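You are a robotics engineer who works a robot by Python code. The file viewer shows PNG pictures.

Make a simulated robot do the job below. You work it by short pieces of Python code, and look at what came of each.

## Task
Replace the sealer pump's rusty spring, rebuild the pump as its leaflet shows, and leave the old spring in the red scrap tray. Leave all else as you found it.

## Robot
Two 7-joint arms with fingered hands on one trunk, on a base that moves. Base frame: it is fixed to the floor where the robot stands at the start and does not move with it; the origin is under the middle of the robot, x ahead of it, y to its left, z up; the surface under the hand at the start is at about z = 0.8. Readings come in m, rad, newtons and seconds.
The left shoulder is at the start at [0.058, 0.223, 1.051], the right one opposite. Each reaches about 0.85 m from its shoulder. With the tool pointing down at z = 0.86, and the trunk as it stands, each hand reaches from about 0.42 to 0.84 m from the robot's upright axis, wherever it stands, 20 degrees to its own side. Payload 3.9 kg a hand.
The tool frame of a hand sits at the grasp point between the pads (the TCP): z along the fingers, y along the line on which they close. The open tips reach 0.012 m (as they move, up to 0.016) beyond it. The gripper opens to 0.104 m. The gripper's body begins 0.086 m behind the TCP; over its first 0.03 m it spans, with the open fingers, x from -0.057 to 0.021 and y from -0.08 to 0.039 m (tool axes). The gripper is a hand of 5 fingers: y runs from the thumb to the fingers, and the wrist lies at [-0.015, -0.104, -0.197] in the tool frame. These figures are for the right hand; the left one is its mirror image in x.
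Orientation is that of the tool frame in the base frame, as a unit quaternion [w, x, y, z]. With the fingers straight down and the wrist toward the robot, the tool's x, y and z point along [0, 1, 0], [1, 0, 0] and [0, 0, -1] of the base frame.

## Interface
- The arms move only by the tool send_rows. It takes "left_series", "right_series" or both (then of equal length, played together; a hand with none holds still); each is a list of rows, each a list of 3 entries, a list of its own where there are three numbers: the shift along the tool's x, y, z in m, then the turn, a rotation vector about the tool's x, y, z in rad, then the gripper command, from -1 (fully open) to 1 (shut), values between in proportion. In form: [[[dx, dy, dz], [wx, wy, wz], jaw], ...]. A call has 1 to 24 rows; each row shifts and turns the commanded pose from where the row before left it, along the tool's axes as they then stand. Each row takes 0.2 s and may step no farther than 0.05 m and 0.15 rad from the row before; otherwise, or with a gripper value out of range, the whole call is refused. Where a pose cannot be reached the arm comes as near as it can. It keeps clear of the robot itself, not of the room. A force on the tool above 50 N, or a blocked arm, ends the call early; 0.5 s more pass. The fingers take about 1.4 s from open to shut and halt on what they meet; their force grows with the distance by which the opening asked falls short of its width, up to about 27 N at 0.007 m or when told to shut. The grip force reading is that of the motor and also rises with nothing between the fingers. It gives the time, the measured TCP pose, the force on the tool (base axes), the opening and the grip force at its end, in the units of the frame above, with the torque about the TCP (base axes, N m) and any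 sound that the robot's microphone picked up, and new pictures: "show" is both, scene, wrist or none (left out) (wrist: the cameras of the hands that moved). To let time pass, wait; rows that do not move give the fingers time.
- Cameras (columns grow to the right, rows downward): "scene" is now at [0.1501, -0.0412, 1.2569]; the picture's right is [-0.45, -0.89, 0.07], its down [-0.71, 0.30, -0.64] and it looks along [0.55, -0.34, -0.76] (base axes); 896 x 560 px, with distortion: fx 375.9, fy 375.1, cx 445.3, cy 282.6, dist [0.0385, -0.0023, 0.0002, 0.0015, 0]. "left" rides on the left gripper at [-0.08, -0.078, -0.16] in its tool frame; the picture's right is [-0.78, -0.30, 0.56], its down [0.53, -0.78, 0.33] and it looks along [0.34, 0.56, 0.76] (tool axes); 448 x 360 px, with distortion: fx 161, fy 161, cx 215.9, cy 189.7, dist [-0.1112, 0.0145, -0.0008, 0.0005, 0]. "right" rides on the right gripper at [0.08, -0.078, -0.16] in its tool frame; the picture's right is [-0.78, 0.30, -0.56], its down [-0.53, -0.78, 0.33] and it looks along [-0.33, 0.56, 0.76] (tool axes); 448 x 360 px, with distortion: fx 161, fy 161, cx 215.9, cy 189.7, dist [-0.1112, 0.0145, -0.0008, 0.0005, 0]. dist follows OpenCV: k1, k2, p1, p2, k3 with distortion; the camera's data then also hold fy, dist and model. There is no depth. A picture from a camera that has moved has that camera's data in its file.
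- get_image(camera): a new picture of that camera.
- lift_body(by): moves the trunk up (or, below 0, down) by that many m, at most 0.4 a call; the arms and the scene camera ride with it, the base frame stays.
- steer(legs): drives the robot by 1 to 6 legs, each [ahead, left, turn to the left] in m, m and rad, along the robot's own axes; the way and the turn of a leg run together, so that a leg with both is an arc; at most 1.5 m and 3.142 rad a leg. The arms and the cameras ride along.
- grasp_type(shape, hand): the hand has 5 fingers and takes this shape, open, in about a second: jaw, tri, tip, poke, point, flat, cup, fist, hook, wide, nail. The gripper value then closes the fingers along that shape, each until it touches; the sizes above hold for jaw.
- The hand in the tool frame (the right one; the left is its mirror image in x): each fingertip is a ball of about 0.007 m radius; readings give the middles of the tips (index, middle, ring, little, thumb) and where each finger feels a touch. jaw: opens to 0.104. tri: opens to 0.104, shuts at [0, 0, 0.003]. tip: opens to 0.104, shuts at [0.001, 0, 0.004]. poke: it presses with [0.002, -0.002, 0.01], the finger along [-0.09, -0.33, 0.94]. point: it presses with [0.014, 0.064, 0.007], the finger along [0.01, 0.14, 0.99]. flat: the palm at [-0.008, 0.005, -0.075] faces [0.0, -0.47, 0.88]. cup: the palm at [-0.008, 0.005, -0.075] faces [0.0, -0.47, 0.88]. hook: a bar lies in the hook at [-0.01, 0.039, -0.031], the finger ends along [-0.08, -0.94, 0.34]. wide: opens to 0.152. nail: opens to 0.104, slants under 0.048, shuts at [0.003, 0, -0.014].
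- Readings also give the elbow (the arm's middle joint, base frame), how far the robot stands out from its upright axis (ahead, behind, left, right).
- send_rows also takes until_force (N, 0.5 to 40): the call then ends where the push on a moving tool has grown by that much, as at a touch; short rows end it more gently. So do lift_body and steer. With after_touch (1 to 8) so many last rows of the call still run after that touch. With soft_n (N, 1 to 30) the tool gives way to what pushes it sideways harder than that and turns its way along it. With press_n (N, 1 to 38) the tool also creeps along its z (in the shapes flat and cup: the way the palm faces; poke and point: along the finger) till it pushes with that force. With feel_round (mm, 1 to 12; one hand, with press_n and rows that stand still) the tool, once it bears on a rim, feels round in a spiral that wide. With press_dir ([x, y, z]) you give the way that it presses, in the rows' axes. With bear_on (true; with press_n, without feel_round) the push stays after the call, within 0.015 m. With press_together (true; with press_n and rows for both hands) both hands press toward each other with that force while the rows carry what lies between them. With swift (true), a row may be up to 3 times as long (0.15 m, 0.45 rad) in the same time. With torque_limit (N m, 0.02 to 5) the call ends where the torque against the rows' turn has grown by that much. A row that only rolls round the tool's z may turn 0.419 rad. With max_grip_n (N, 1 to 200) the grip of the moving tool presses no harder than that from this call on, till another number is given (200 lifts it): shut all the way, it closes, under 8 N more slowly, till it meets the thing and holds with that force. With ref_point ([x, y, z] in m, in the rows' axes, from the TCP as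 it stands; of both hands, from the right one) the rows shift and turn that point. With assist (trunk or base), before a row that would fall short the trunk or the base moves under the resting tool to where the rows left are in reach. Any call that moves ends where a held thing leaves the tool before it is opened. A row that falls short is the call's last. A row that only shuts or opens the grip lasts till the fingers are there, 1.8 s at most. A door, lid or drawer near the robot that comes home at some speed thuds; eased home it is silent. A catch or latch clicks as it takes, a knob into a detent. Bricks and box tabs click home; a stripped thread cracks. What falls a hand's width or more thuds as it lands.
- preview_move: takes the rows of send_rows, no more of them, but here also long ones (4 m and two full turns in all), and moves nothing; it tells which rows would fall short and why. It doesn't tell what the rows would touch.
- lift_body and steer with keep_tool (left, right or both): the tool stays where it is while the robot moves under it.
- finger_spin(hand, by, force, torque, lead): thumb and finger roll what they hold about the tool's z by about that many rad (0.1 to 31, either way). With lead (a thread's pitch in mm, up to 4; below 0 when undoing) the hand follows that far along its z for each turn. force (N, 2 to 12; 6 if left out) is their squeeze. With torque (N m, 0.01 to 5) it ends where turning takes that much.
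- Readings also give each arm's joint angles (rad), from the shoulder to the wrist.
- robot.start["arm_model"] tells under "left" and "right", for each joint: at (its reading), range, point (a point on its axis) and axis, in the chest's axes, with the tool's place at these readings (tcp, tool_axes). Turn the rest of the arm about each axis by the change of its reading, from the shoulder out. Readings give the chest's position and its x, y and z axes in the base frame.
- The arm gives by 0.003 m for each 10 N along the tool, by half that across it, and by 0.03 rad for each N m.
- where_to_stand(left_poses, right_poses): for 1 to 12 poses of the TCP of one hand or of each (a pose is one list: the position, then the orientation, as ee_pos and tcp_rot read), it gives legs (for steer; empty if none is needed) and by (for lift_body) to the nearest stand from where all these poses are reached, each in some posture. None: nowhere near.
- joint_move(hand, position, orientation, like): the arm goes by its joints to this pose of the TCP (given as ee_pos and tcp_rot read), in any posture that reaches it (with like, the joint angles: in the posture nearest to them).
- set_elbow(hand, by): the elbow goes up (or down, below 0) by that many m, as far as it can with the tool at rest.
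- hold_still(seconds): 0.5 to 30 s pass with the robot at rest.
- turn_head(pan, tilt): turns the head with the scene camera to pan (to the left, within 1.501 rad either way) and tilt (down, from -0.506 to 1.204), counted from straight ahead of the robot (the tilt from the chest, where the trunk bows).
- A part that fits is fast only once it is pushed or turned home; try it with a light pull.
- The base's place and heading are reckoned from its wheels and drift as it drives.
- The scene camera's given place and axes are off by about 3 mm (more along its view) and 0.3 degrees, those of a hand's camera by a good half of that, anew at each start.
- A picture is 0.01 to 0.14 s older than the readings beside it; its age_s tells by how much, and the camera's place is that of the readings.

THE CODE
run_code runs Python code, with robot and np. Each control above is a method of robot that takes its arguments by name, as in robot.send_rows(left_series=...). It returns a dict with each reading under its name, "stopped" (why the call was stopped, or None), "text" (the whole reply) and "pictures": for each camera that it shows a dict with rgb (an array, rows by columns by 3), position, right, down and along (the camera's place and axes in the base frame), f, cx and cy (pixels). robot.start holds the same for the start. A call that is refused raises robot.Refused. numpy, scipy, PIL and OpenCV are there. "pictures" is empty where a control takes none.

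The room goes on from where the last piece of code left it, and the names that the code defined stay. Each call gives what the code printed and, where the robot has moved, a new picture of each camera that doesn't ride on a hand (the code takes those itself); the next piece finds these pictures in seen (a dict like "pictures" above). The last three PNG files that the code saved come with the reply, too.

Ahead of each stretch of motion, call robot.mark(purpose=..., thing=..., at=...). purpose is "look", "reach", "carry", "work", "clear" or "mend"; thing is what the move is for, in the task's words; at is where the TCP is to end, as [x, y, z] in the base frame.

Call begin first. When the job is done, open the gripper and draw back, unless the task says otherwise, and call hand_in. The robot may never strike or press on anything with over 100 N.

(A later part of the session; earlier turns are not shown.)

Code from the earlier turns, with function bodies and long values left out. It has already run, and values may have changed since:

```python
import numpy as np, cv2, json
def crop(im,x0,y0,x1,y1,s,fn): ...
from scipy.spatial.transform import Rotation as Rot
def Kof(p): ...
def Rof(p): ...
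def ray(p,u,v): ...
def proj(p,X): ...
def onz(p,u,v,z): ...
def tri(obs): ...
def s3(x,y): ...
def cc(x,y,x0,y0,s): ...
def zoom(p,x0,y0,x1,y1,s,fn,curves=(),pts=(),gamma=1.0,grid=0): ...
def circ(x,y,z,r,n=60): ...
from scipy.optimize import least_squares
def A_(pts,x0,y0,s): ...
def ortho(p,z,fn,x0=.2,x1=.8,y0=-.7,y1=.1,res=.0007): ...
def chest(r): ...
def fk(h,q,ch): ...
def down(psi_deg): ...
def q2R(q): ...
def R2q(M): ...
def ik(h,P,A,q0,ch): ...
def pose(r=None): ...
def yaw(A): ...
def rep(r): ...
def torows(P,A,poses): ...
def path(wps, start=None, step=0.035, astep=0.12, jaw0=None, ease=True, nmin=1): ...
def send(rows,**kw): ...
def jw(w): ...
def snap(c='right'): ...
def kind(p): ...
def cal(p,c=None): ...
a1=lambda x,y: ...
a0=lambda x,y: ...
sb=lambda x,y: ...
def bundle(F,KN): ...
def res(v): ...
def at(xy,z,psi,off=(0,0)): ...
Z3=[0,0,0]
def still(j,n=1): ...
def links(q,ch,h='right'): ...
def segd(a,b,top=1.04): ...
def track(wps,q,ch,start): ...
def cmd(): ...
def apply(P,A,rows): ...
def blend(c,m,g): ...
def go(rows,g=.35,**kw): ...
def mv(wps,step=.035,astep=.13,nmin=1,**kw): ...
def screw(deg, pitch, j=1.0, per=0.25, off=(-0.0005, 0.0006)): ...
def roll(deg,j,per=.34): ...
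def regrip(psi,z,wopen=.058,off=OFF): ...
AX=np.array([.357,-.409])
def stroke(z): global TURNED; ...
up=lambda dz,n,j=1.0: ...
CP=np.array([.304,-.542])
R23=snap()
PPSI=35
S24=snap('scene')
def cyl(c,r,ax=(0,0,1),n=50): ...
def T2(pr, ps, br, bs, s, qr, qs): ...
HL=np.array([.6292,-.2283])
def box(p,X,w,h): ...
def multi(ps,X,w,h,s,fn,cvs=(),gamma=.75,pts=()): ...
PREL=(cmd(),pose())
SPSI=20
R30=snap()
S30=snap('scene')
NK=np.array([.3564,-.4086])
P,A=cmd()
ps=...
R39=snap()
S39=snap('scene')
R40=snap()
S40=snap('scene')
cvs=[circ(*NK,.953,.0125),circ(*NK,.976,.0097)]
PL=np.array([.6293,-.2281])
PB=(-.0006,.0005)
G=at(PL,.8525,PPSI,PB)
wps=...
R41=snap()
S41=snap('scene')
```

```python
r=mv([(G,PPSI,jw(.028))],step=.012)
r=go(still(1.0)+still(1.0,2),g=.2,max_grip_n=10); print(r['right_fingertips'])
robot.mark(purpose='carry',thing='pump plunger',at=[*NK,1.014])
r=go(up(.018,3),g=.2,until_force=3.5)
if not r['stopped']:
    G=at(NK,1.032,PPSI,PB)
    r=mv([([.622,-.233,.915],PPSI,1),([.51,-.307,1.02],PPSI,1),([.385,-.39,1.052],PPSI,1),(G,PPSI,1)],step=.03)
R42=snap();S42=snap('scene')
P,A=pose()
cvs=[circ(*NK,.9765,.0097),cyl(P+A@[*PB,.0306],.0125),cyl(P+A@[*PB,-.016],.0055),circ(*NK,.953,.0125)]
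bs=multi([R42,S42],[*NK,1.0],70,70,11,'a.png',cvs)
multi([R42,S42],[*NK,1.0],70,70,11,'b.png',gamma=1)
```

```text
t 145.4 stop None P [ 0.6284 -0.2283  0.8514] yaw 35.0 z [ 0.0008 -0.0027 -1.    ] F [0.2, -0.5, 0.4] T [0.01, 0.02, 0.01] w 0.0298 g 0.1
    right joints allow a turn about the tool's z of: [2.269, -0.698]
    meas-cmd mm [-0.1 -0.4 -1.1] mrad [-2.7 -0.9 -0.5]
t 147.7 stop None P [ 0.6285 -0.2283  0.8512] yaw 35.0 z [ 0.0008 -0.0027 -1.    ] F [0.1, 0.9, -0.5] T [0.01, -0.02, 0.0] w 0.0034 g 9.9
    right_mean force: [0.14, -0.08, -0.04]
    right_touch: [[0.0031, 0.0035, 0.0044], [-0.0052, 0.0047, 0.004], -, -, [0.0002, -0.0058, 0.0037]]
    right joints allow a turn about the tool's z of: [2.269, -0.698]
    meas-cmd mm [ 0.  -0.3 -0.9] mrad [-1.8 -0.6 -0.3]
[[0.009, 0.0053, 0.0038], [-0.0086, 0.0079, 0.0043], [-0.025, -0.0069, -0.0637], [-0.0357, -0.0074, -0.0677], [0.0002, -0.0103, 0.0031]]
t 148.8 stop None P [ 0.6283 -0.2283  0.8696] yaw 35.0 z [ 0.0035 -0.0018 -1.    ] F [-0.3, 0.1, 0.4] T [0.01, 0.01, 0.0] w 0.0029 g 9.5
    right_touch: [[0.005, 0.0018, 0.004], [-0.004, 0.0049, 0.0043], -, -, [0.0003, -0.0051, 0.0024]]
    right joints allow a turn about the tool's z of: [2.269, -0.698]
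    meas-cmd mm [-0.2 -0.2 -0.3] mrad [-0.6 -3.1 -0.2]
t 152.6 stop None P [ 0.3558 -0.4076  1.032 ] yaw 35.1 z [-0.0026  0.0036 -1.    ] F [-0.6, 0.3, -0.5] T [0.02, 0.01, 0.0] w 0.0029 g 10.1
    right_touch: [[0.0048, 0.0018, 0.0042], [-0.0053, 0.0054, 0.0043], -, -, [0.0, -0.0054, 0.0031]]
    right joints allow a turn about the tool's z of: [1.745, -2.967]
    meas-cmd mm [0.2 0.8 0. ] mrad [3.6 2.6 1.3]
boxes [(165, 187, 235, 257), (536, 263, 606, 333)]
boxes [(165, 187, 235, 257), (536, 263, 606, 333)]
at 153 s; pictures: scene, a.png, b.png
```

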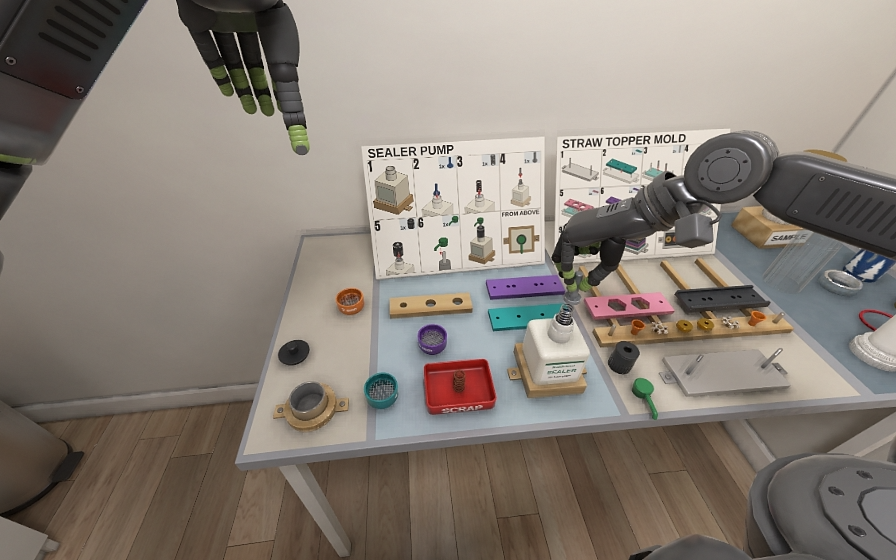

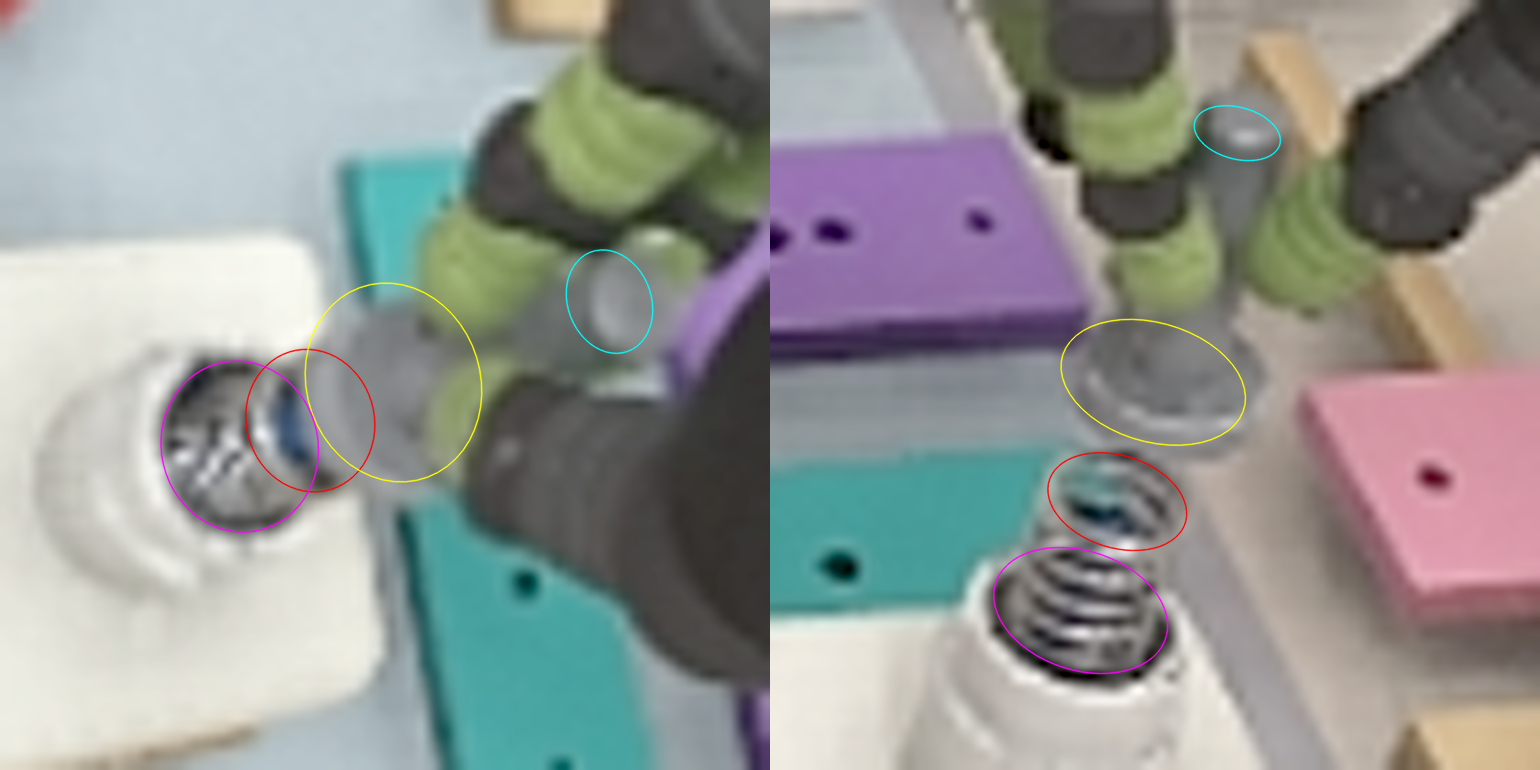

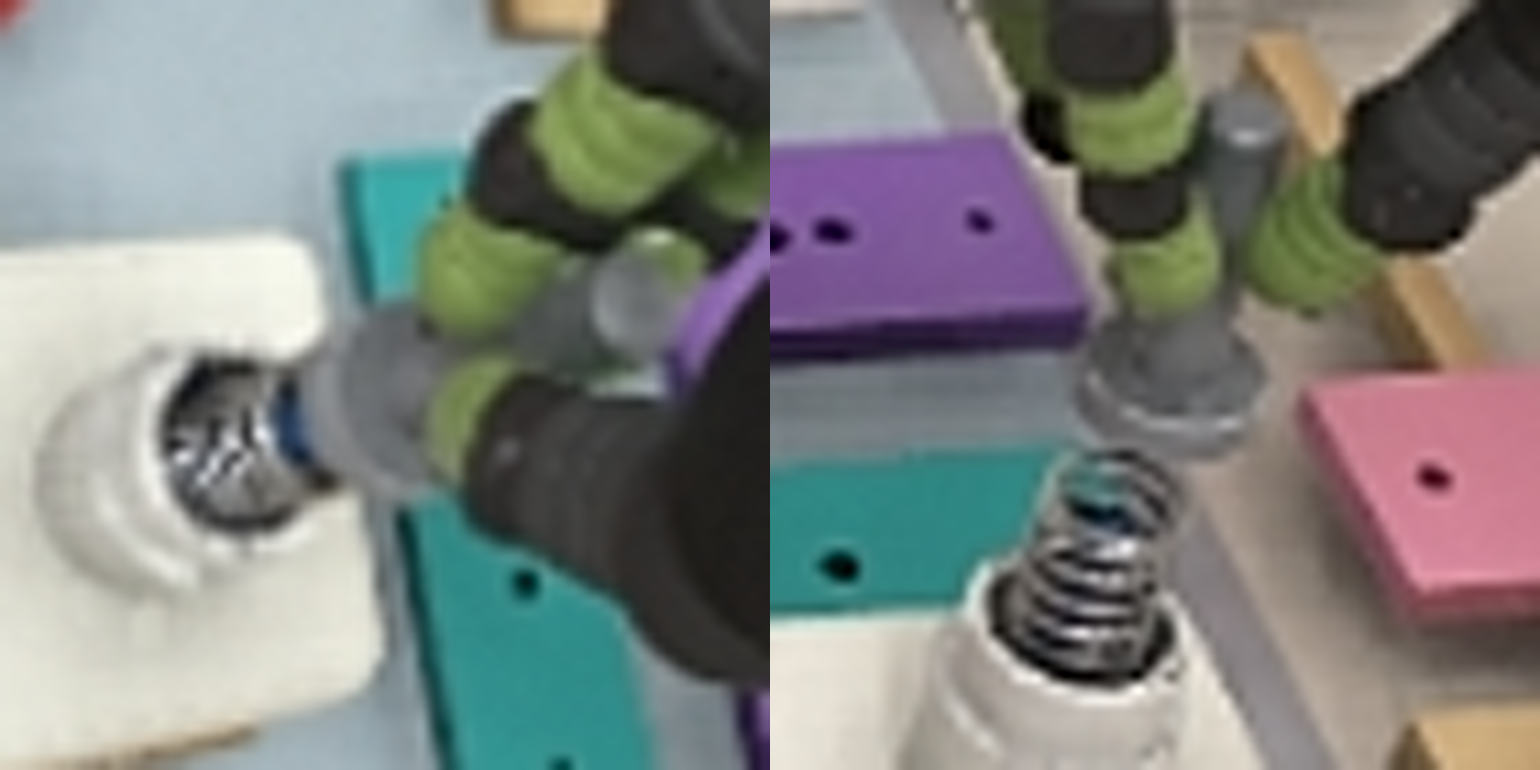

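```python
t=T2(R42,S42,*bs,11,(636,301),(1247,119)); b=T2(R42,S42,*bs,11,(413,399),(1172,373)); v=T2(R42,S42,*bs,11,(314,421),(1115,499)); n=T2(R42,S42,*bs,11,(238,448),(1080,618))
P,A=pose(); print('top',t,A.T@(t[0]-P)); print('flange',b,A.T@(b[0]-P)); print('spring',v); print('neck',n)
ax=t[0]-b[0]; print(np.linalg.norm(ax)); ax/=np.linalg.norm(ax); print(ax)
multi([R42,S42],[*NK,1.0],70,70,11,'a.png',[cyl(t[0],.0055,ax),cyl(b[0],.0125,ax),cyl(b[0]-.005*ax,.0125,ax),cyl(v[0],.0097),cyl(n[0],.0128)],gamma=.9)
```

```text
top (array([ 0.3571, -0.409 ,  1.0503]), [array([-0.5,  0.2]), array([-0.2, -0.4])]) [-0.0018  0.0002 -0.0183]
flange (array([ 0.3566, -0.4108,  1.0021]), [array([-0.3,  0.2]), array([-0.2, -0.3])]) [-0.0032 -0.0012  0.0299]
spring (array([ 0.357, -0.409,  0.976]), [array([ 0., -0.]), array([0., 0.])])
neck (array([ 0.3564, -0.4089,  0.9512]), [array([-0.1,  0.1]), array([-0.1, -0.1])])
0.04826270656574266
[0.0111 0.0363 0.9993]
boxes [(165, 187, 235, 257), (536, 263, 606, 333)]
at 153 s; pictures: a.png
```

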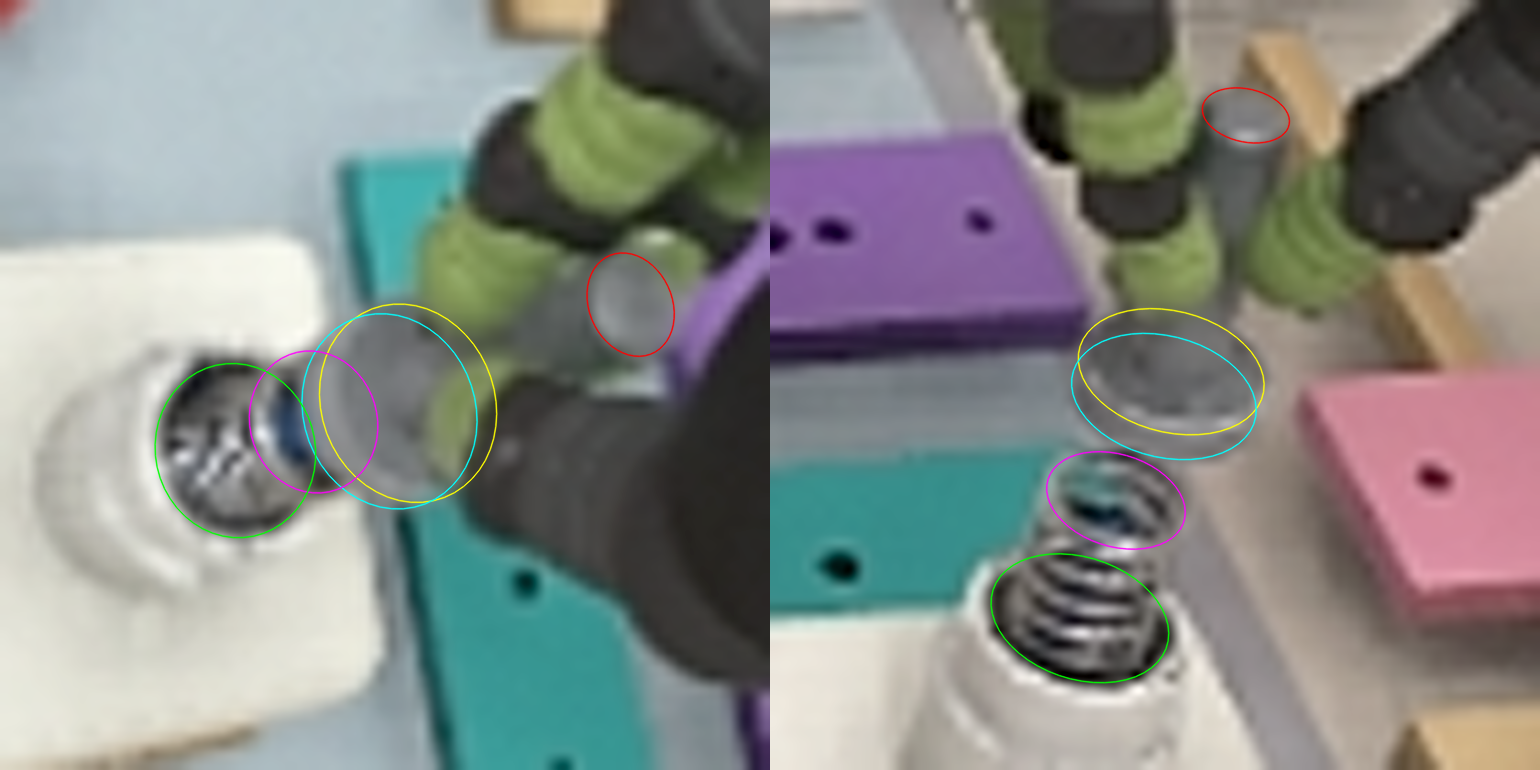

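```python
P,A=cmd(); Pm,Am=pose()
fl=P+(b[0]-Pm)
w=np.cross(ax,[0,0,1])*.85; sh=np.array([.0003,.0018,0])
def pp(fr,dz):
    Q=Rot.from_rotvec(w*fr).as_matrix(); return (fl+sh*fr+Q@(P-fl)+[0,0,-dz],Q@A,1.0)
ps=[pp(.5,.002),pp(1,.004),pp(1,.007)]+[pp(1,d) for d in np.arange(.010,.0281,.0025)]
r=go(torows(P,A,ps),until_force=2.0)
R43=snap();S43=snap('scene')
bs=multi([R43,S43],[*NK,.99],70,70,11,'a.png',[circ(*AX,1.031,.0055),circ(*AX,.984,.0125),circ(*NK,.952,.0128)],gamma=.9)
```

```text
t 155.2 stop stopped in row 10 (right hand): the force on the tool changed by as much as was asked; the commanded pose now lies on the row's line, as far along as the tool got P [ 0.3565 -0.4089  1.0125] yaw 35.1 z [ 0.0094  0.0312 -0.9995] F [0.4, 0.1, 2.3] T [0.03, -0.01, 0.01] w 0.0041 g 10.6
    right_touch: [[0.0047, 0.0029, 0.0037], [-0.0059, 0.0052, 0.0041], -, -, [0.0001, -0.0045, 0.0014]]
    right joints allow a turn about the tool's z of: [1.92, -2.967]
    stopped in row 10 (right hand): the force on the tool changed by as much as was asked; the commanded pose now lies on the row's line, as far along as the tool got
boxes [(169, 186, 239, 256), (534, 267, 604, 337)]
at 155 s; pictures: scene, a.png
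```

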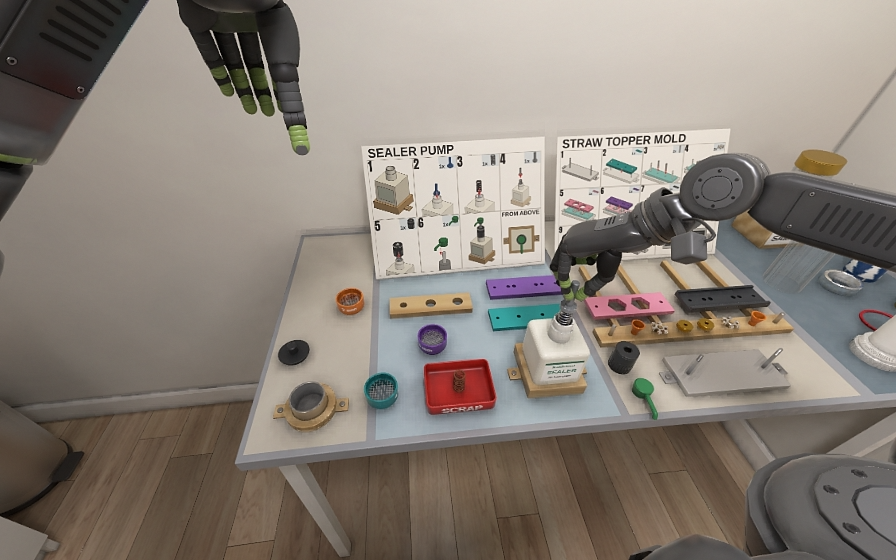

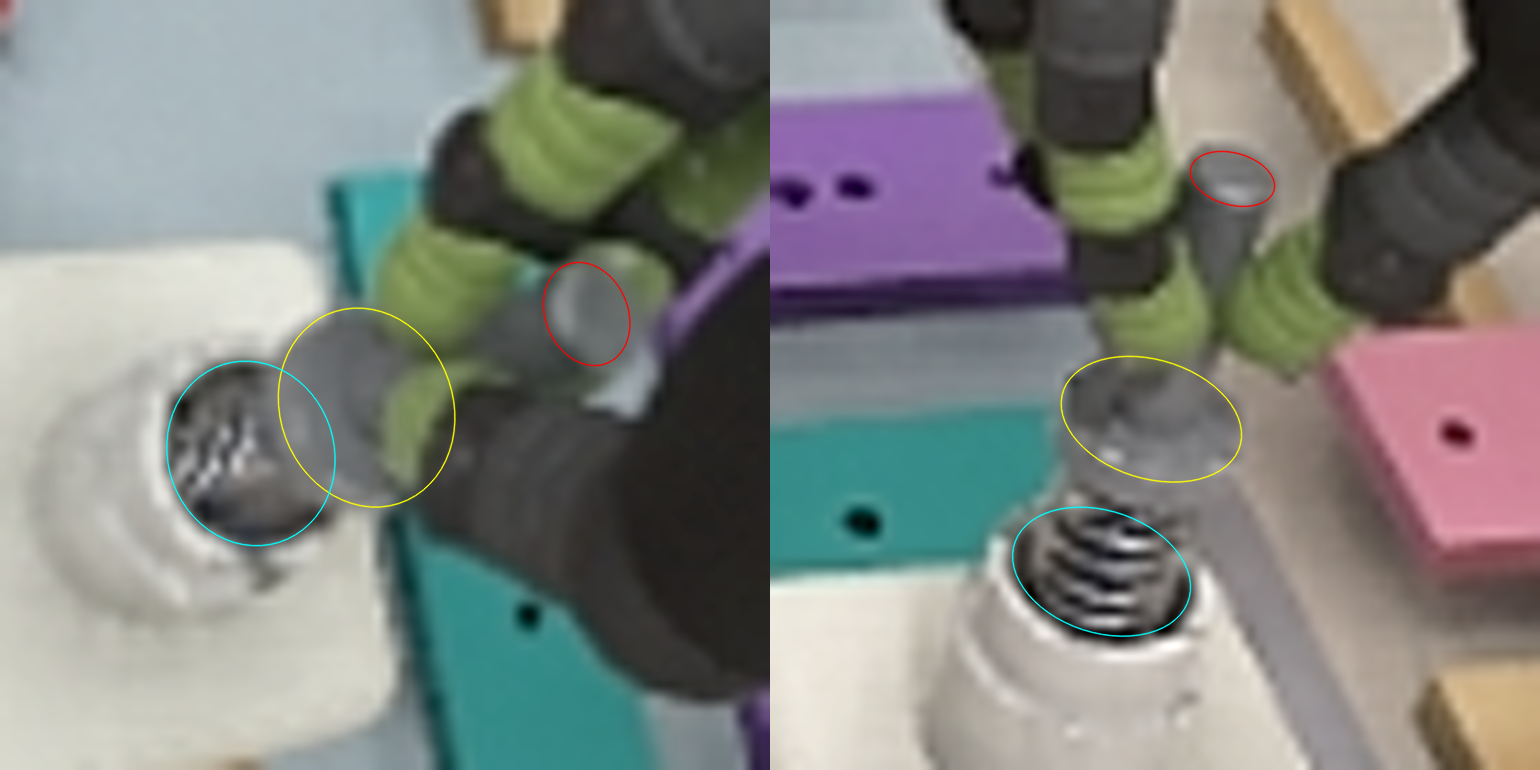

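```python
robot.mark(purpose='clear',thing='pump plunger',at=[*NK,1.055])
r=go([[[0,0,-.0004],Z3,1.0]]+still(jw(.03)),g=.3)
r=mv([([*cmd()[0][:2],1.055],PPSI,jw(.04))],step=.018)
R44=snap();S44=snap('scene')
bs=multi([R44,S44],[*NK,1.0],70,70,11,'a.png',[circ(*AX,1.031,.0055),circ(*AX,.984,.0125),circ(*NK,.952,.0128)],gamma=.9)
# collar place from the earlier pictures
print(tri([(cal(R23),*cc(376,377,140,160,6)),(cal(S24),625.5,350.5)]))
multi([R23,S24,S44],[*CP,.83],60,60,9,'b.png',[circ(.305,-.5425,.851,.02),circ(.305,-.5425,.851,.007),circ(.305,-.5425,.80,.02)],gamma=.6)
```

```text
t 156.9 stop None P [ 0.3563 -0.4084  1.0123] yaw 35.1 z [ 0.0094  0.0312 -0.9995] F [-0.9, -0.2, -0.1] T [-0.03, -0.05, -0.03] w 0.0293 g 0.0
    right joints allow a turn about the tool's z of: [1.92, -2.967]
    meas-cmd mm [ 0.2 -0.3 -0.6] mrad [-0.5 -0.5  0.4]
t 158.0 stop None P [ 0.3556 -0.408   1.0562] yaw 35.1 z [ 0.0054  0.0017 -1.    ] F [0.5, -0.6, -0.3] T [0.01, -0.01, -0.03] w 0.04 g 0.1
    right joints allow a turn about the tool's z of: [1.745, -2.793]
    meas-cmd mm [-0.6  0.2  1.2] mrad [ 1.7 -5.4  1.3]
boxes [(158, 190, 228, 260), (536, 263, 606, 333)]
(array([ 0.3077, -0.5417,  0.8494]), [array([-0.2, -0. ]), array([-0.1, -0.2])])
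boxes [(164, 195, 224, 255), (594, 328, 654, 388), (594, 327, 654, 387)]
at 158 s; pictures: scene, a.png, b.png
```

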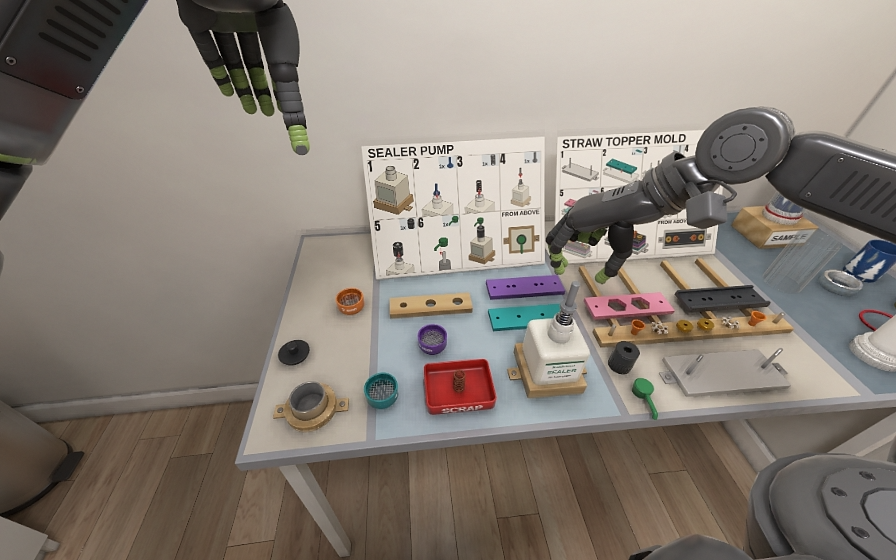

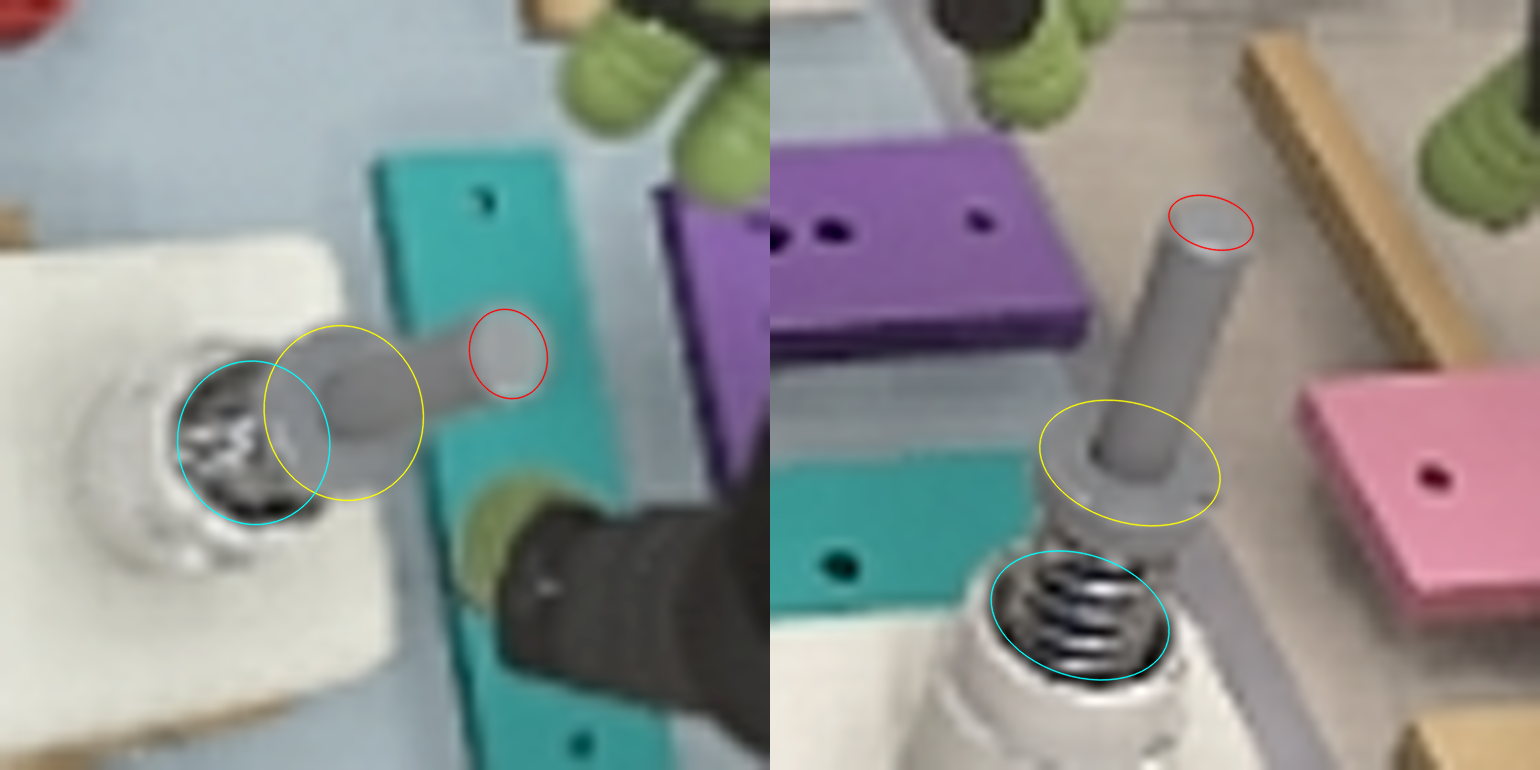

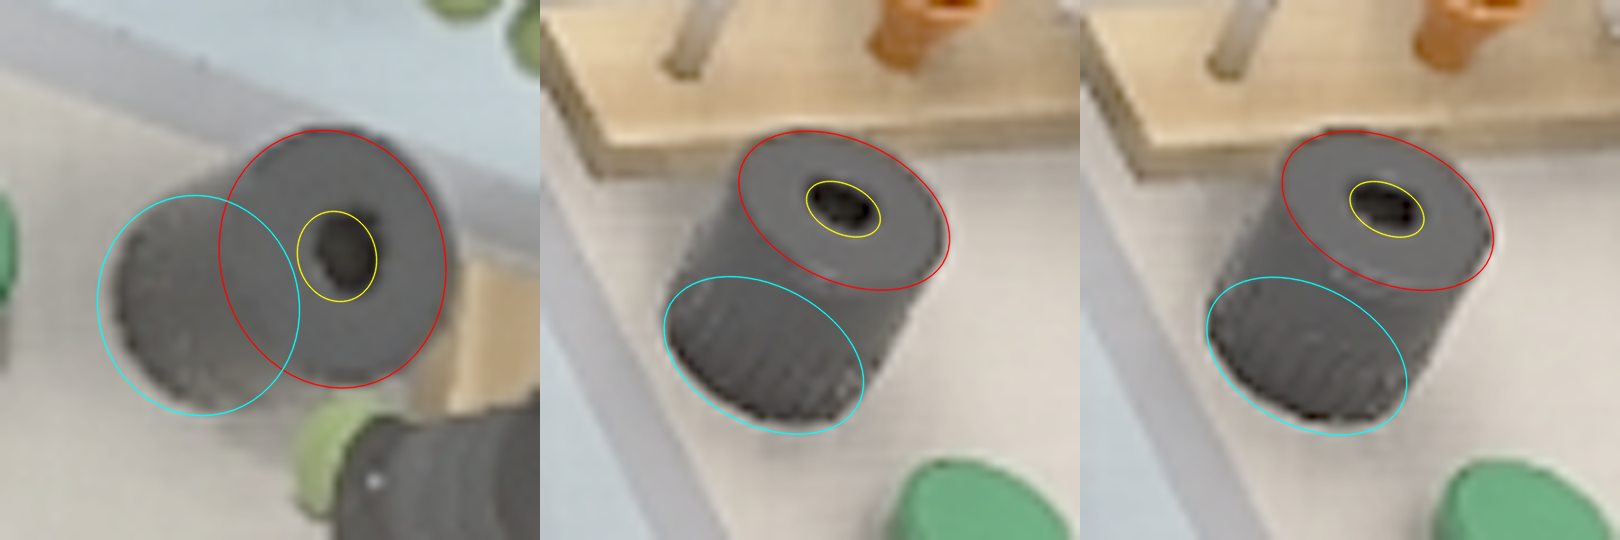

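```python
CQ=np.array([.3055,-.5422]); CPSI=60
G=at(CQ,.840,CPSI,(-.0005,.0004))
robot.mark(purpose='reach',thing='pump collar',at=G.tolist())
r=mv([([.345,-.435,1.066],40,jw(.05)),([.315,-.515,1.04],52,jw(.058)),([*G[:2],.95],CPSI,jw(.058)),([*G[:2],.872],CPSI,jw(.058))],step=.033)
R45=snap();S45=snap('scene')
bs=multi([R45,S45],[*CQ,.84],70,70,11,'a.png',[circ(*CQ,.851,.02),circ(*CQ,.851,.007),circ(*CQ,.80,.02)],gamma=.6)
```

```text
t 160.4 stop None P [ 0.3039 -0.544   0.8719] yaw 59.7 z [-0.0028  0.0049 -1.    ] F [-0.3, 0.5, -0.7] T [-0.01, -0.01, 0.04] w 0.057 g 0.2
    right joints allow a turn about the tool's z of: [0.873, -1.92]
    meas-cmd mm [-1.  -1.7 -0.1] mrad [ 4.9  2.8 -4.7]
boxes [(167, 186, 237, 256), (590, 318, 660, 388)]
at 160 s; pictures: scene, a.png
```

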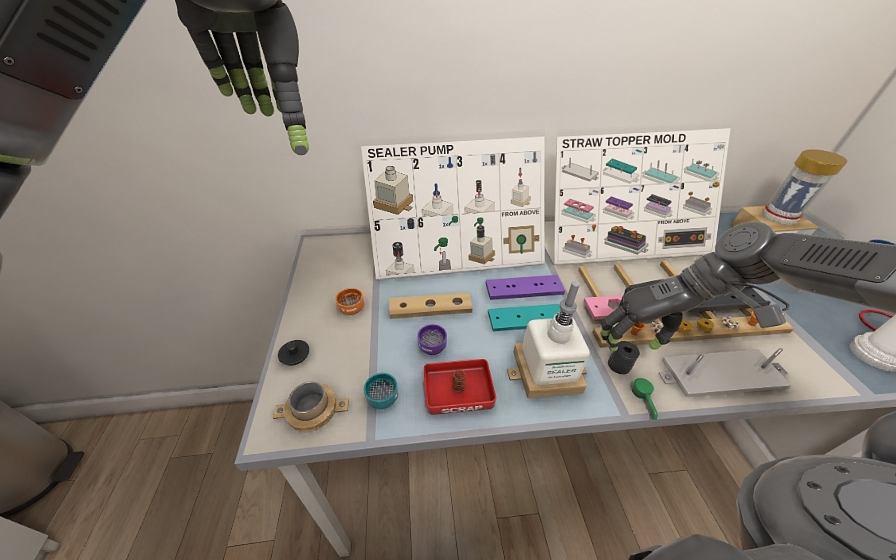

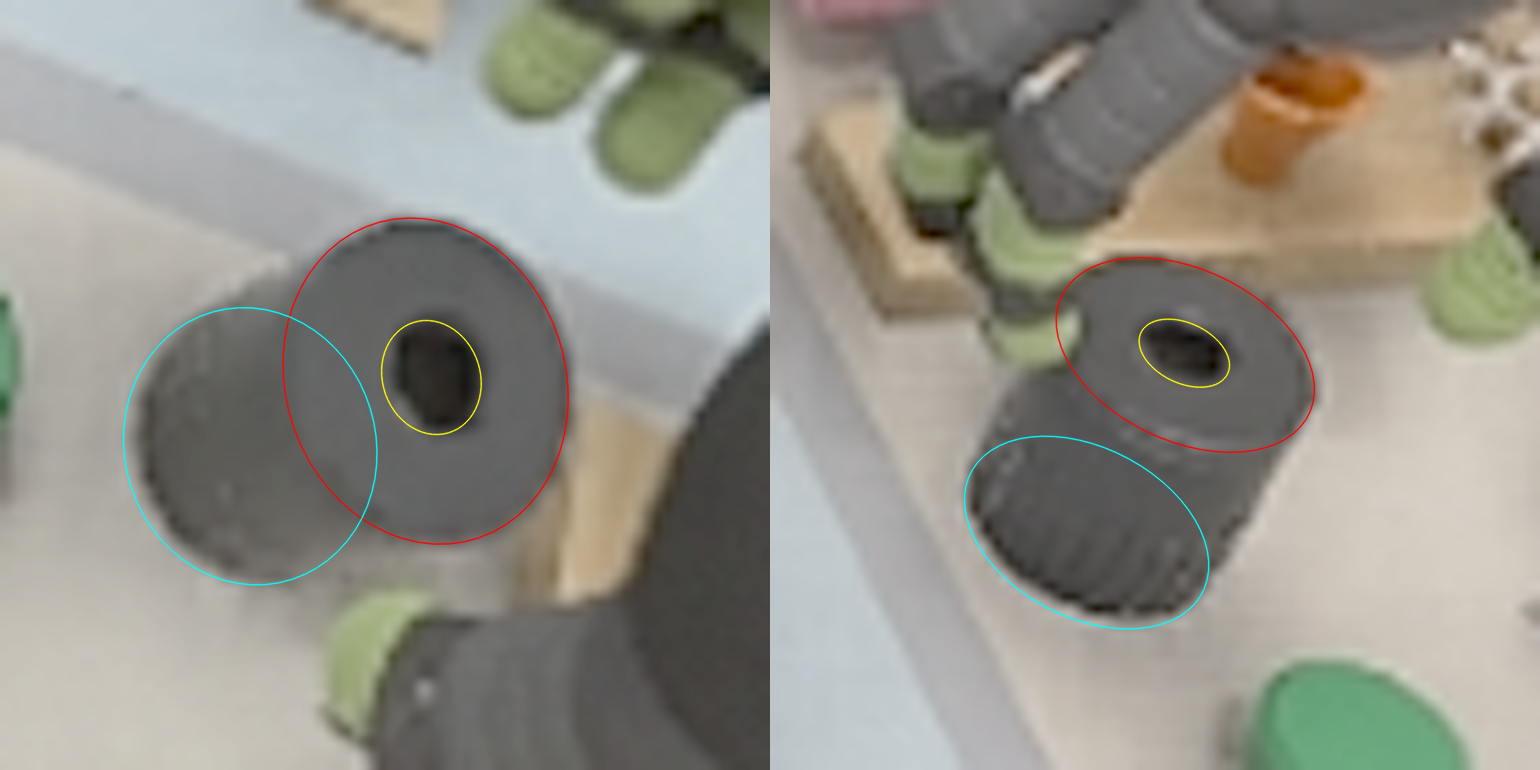

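```python
G=at(CQ+[.0002,0],.840,CPSI,(-.0005,.0004))
r=mv([(G,CPSI,jw(.052))],step=.012)
r=go(still(1.0)+still(1.0,2),g=.2,max_grip_n=20); print(r['right_fingertips'])
robot.mark(purpose='carry',thing='pump collar',at=[*AX,.986])
CPS=55
G=at(AX,1.080,CPS,(-.0005,.0004))
r=mv([([*cmd()[0][:2],.87],CPSI,1),([.307,-.538,.99],CPSI,1),([.318,-.505,1.08],58,1),([.348,-.428,1.096],CPS,1),(G,CPS,1)],step=.028)
R46=snap();S46=snap('scene')
P,A=pose()
cvs=[cyl(P+A@[-.0005,.0004,-.011],.02),cyl(P+A@[-.0005,.0004,-.011],.007),cyl(P+A@[-.0005,.0004,.039],.0195),circ(*AX,1.0305,.0055),circ(*NK,.952,.016)]
bs=multi([R46,S46],[*AX,1.04],90,100,9,'a.png',cvs,gamma=.6)
multi([R46,S46],[*AX,1.04],90,100,9,'b.png',gamma=.6)
```

```text
t 161.5 stop None P [ 0.3038 -0.5417  0.84  ] yaw 60.3 z [ 0.0004 -0.0063 -1.    ] F [0.4, 0.8, -0.1] T [-0.01, -0.01, -0.02] w 0.052 g 0.0
    right joints allow a turn about the tool's z of: [0.873, -1.92]
    meas-cmd mm [-1.3  0.6  0. ] mrad [-6.3 -0.4  6. ]
t 163.4 stop None P [ 0.3037 -0.5418  0.8401] yaw 60.3 z [ 0.0004 -0.0063 -1.    ] F [-0.6, -0.4, 0.3] T [0.03, 0.01, 0.02] w 0.0323 g 14.0
    right_mean force: [-0.12, -0.06, 0.11]
    right_touch: [[0.0065, 0.0192, 0.0037], [-0.0076, 0.0192, 0.0041], -, -, [-0.0004, -0.0197, 0.0037]]
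    right joints allow a turn about the tool's z of: [0.873, -1.92]
    meas-cmd mm [-0.9  0.3  0.1] mrad [-4.1 -0.2  3.9]
[[0.0083, 0.0218, 0.0039], [-0.0091, 0.0235, 0.0037], [-0.0249, -0.007, -0.0627], [-0.0356, -0.0066, -0.0693], [0.0015, -0.0249, 0.0028]]
t 166.6 stop None P [ 0.3589 -0.4087  1.0792] yaw 55.0 z [-0.0019  0.0006 -1.    ] F [0.1, -0.1, -0.1] T [0.04, -0.01, 0.0] w 0.0327 g 14.3
    right_touch: [[0.0073, 0.018, 0.004], [-0.0081, 0.0193, 0.0035], -, -, [0.0007, -0.0202, 0.003]]
    right joints allow a turn about the tool's z of: [1.92, -1.222]
    meas-cmd mm [ 2.5  0.3 -0.8] mrad [ 0.6  1.9 -0.4]
boxes [(153, 173, 243, 273), (532, 228, 622, 328)]
boxes [(153, 173, 243, 273), (532, 228, 622, 328)]
at 167 s; pictures: scene, a.png, b.png
```

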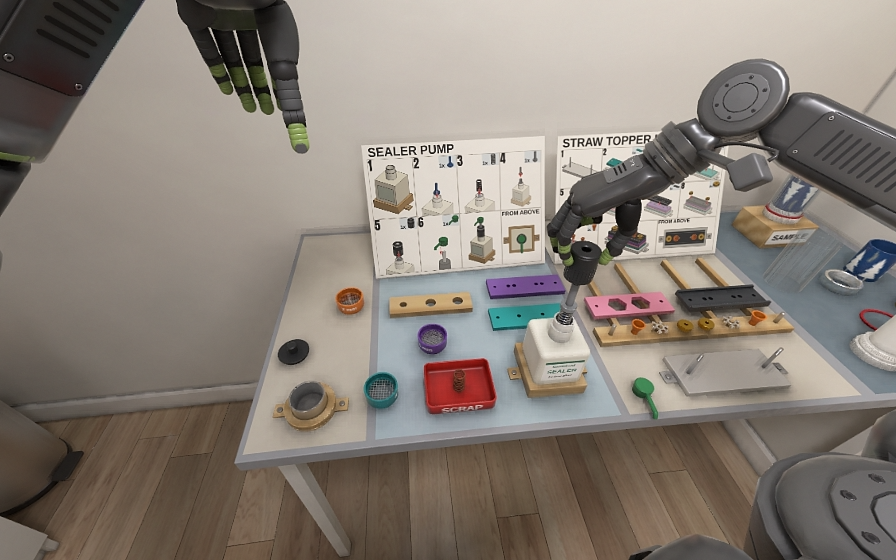

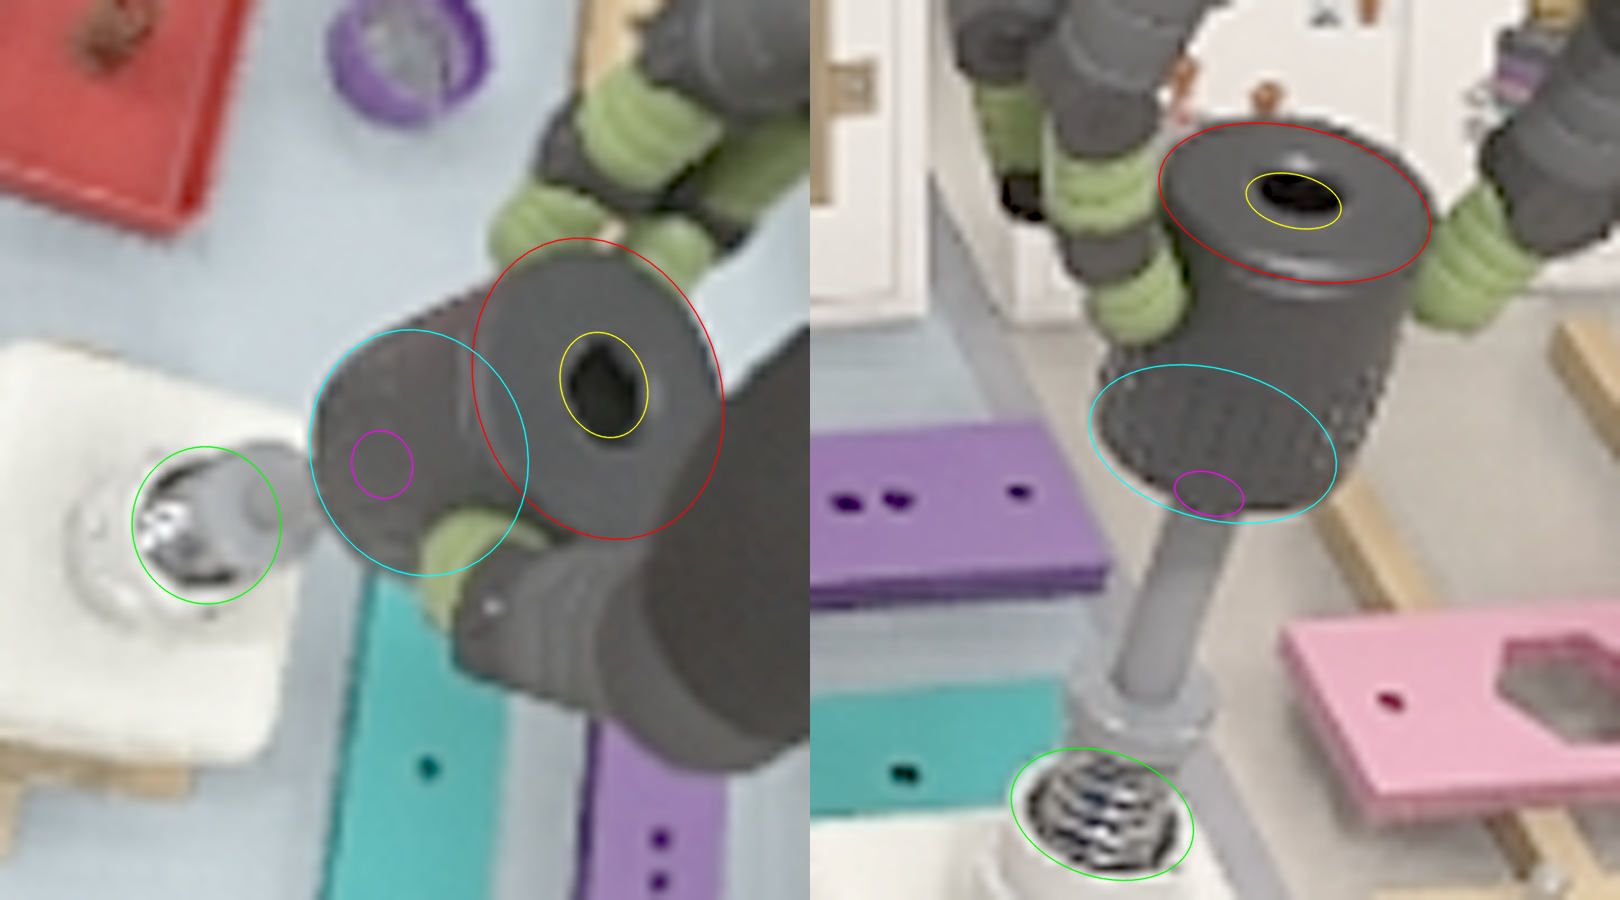

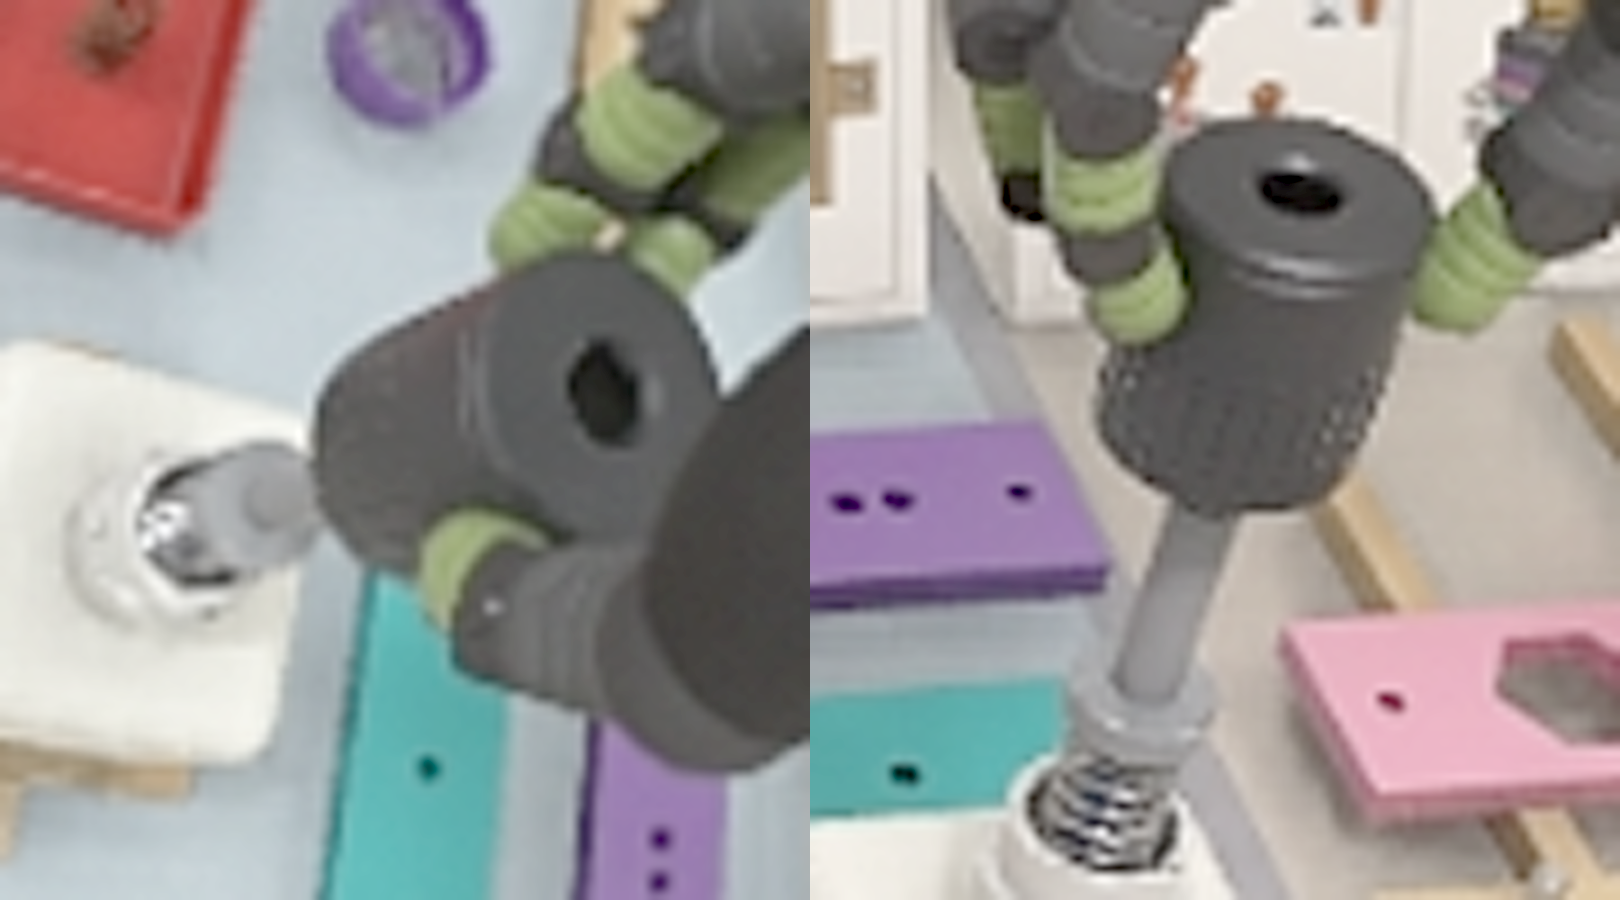

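```python
def Q2(pr,ps,bs,s,qr=(),qs=()):
    W=(bs[0][2]-bs[0][0])*s; a,b_=cal(pr),cal(ps)
    return [(a,cc(x,y,bs[0][0],bs[0][1],s)) for x,y in qr]+[(b_,cc(x-W,y,bs[1][0],bs[1][1],s)) for x,y in qs]
def dcirc(p,q,c,ax,r):
    C=proj(p,cyl(c,r,ax,200)); d=np.linalg.norm(C-q,axis=1); i=np.argmin(d[:-1]); tt=C[(i+1)%199]-C[i-1 if i else 198]; tt/=np.linalg.norm(tt)
    n=np.array([tt[1],-tt[0]]); n*=np.sign(n@(C[i]-C.mean(0))); return n@(np.array(q)-C[i])
def dside(p,q,c,ax,r):
    o,d=ray(p,*q); n=np.cross(d,ax); n/=np.linalg.norm(n); return (abs(n@(o-c))-r)*p['f']/np.linalg.norm(c-o)
top=Q2(R46,S46,bs,9,[(540,257),(590,250),(650,272),(700,330),(720,390),(480,330),(483,420),(520,500)],[(1165,170),(1200,130),(1270,117),(1350,134),(1410,173),(1436,220),(1300,282),(1220,255)])
bot=Q2(R46,S46,bs,9,[(350,358),(320,405),(313,460),(330,520),(370,562)],[(1098,415),(1120,462),(1170,495),(1240,513),(1300,507)])
side=Q2(R46,S46,bs,9,[(400,327),(470,291)],[(1110,360),(1408,310),(1385,390),(1355,460)])
hole=Q2(R46,S46,bs,9,[(606,390)],[(1299,191)])
P,A=pose()
def res(v):
    c=v[:3]; ax=np.array([v[3],v[4],1]); ax/=np.linalg.norm(ax); r=v[5]
    return [dcirc(p,q,c-ax*.001,ax,r-.0003) for p,q in top]+[dcirc(p,q,c-ax*v[6],ax,r) for p,q in bot]+[dside(p,q,c,ax,r) for p,q in side]+[t for p,q in hole for t in (proj(p,c)[0]-q)*.7]+[(v[6]-.049)/.001]
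f=least_squares(res,[*(P+[0,0,.011]),0,0,.0197,.049],x_scale=[.001]*3+[.01]*2+[.001]*2,diff_step=None)
print(f.x,np.round(f.fun,1)); CT=f.x[:3]; cax=np.array([f.x[3],f.x[4],1]); cax/=np.linalg.norm(cax); print('in tool',A.T@(CT-P),'bottom',CT-cax*f.x[6])
print('flange',T2(R46,S46,*bs,9,(272,505),(1142,697)),'neck',T2(R46,S46,*bs,9,(203,525),(1102,817)))
multi([R46,S46],[*AX,1.04],90,100,9,'a.png',[cyl(CT,f.x[5],cax),cyl(CT-cax*f.x[6],f.x[5],cax),circ(*AX,.9835,.0125),circ(*AX,.952,.0128)],gamma=.6)
print(cmd()[0],P)
```

```text
[ 0.3595 -0.4098  1.0912  0.0022  0.0165  0.0202  0.0488] [-0.2 -0.3 -0.1 -0.1 -0.2 -0.1 -0.4  0.2  0.1  0.3  0.4  0.2 -0.1  0.
  0.4  0.3  0.2  0.  -0.1 -0.1 -0.6 -0.2  0.1  0.   0.  -0.1  0.2 -0.
 -0.1 -0.   0.5  0.1  0.3  0.1  0.1  0.2 -0.2]
in tool [-0.0011 -0.0005 -0.012 ] bottom [ 0.3594 -0.4106  1.0423]
flange (array([ 0.3573, -0.4093,  0.9819]), [array([-0.4,  0.2]), array([-0.3, -0.3])]) neck (array([ 0.3558, -0.4086,  0.9512]), [array([ 0.1, -0. ]), array([0.1, 0.1])])
boxes [(153, 173, 243, 273), (532, 228, 622, 328)]
[ 0.3572 -0.4089  1.0797] [ 0.3589 -0.4087  1.0792]
at 167 s; pictures: a.png
```

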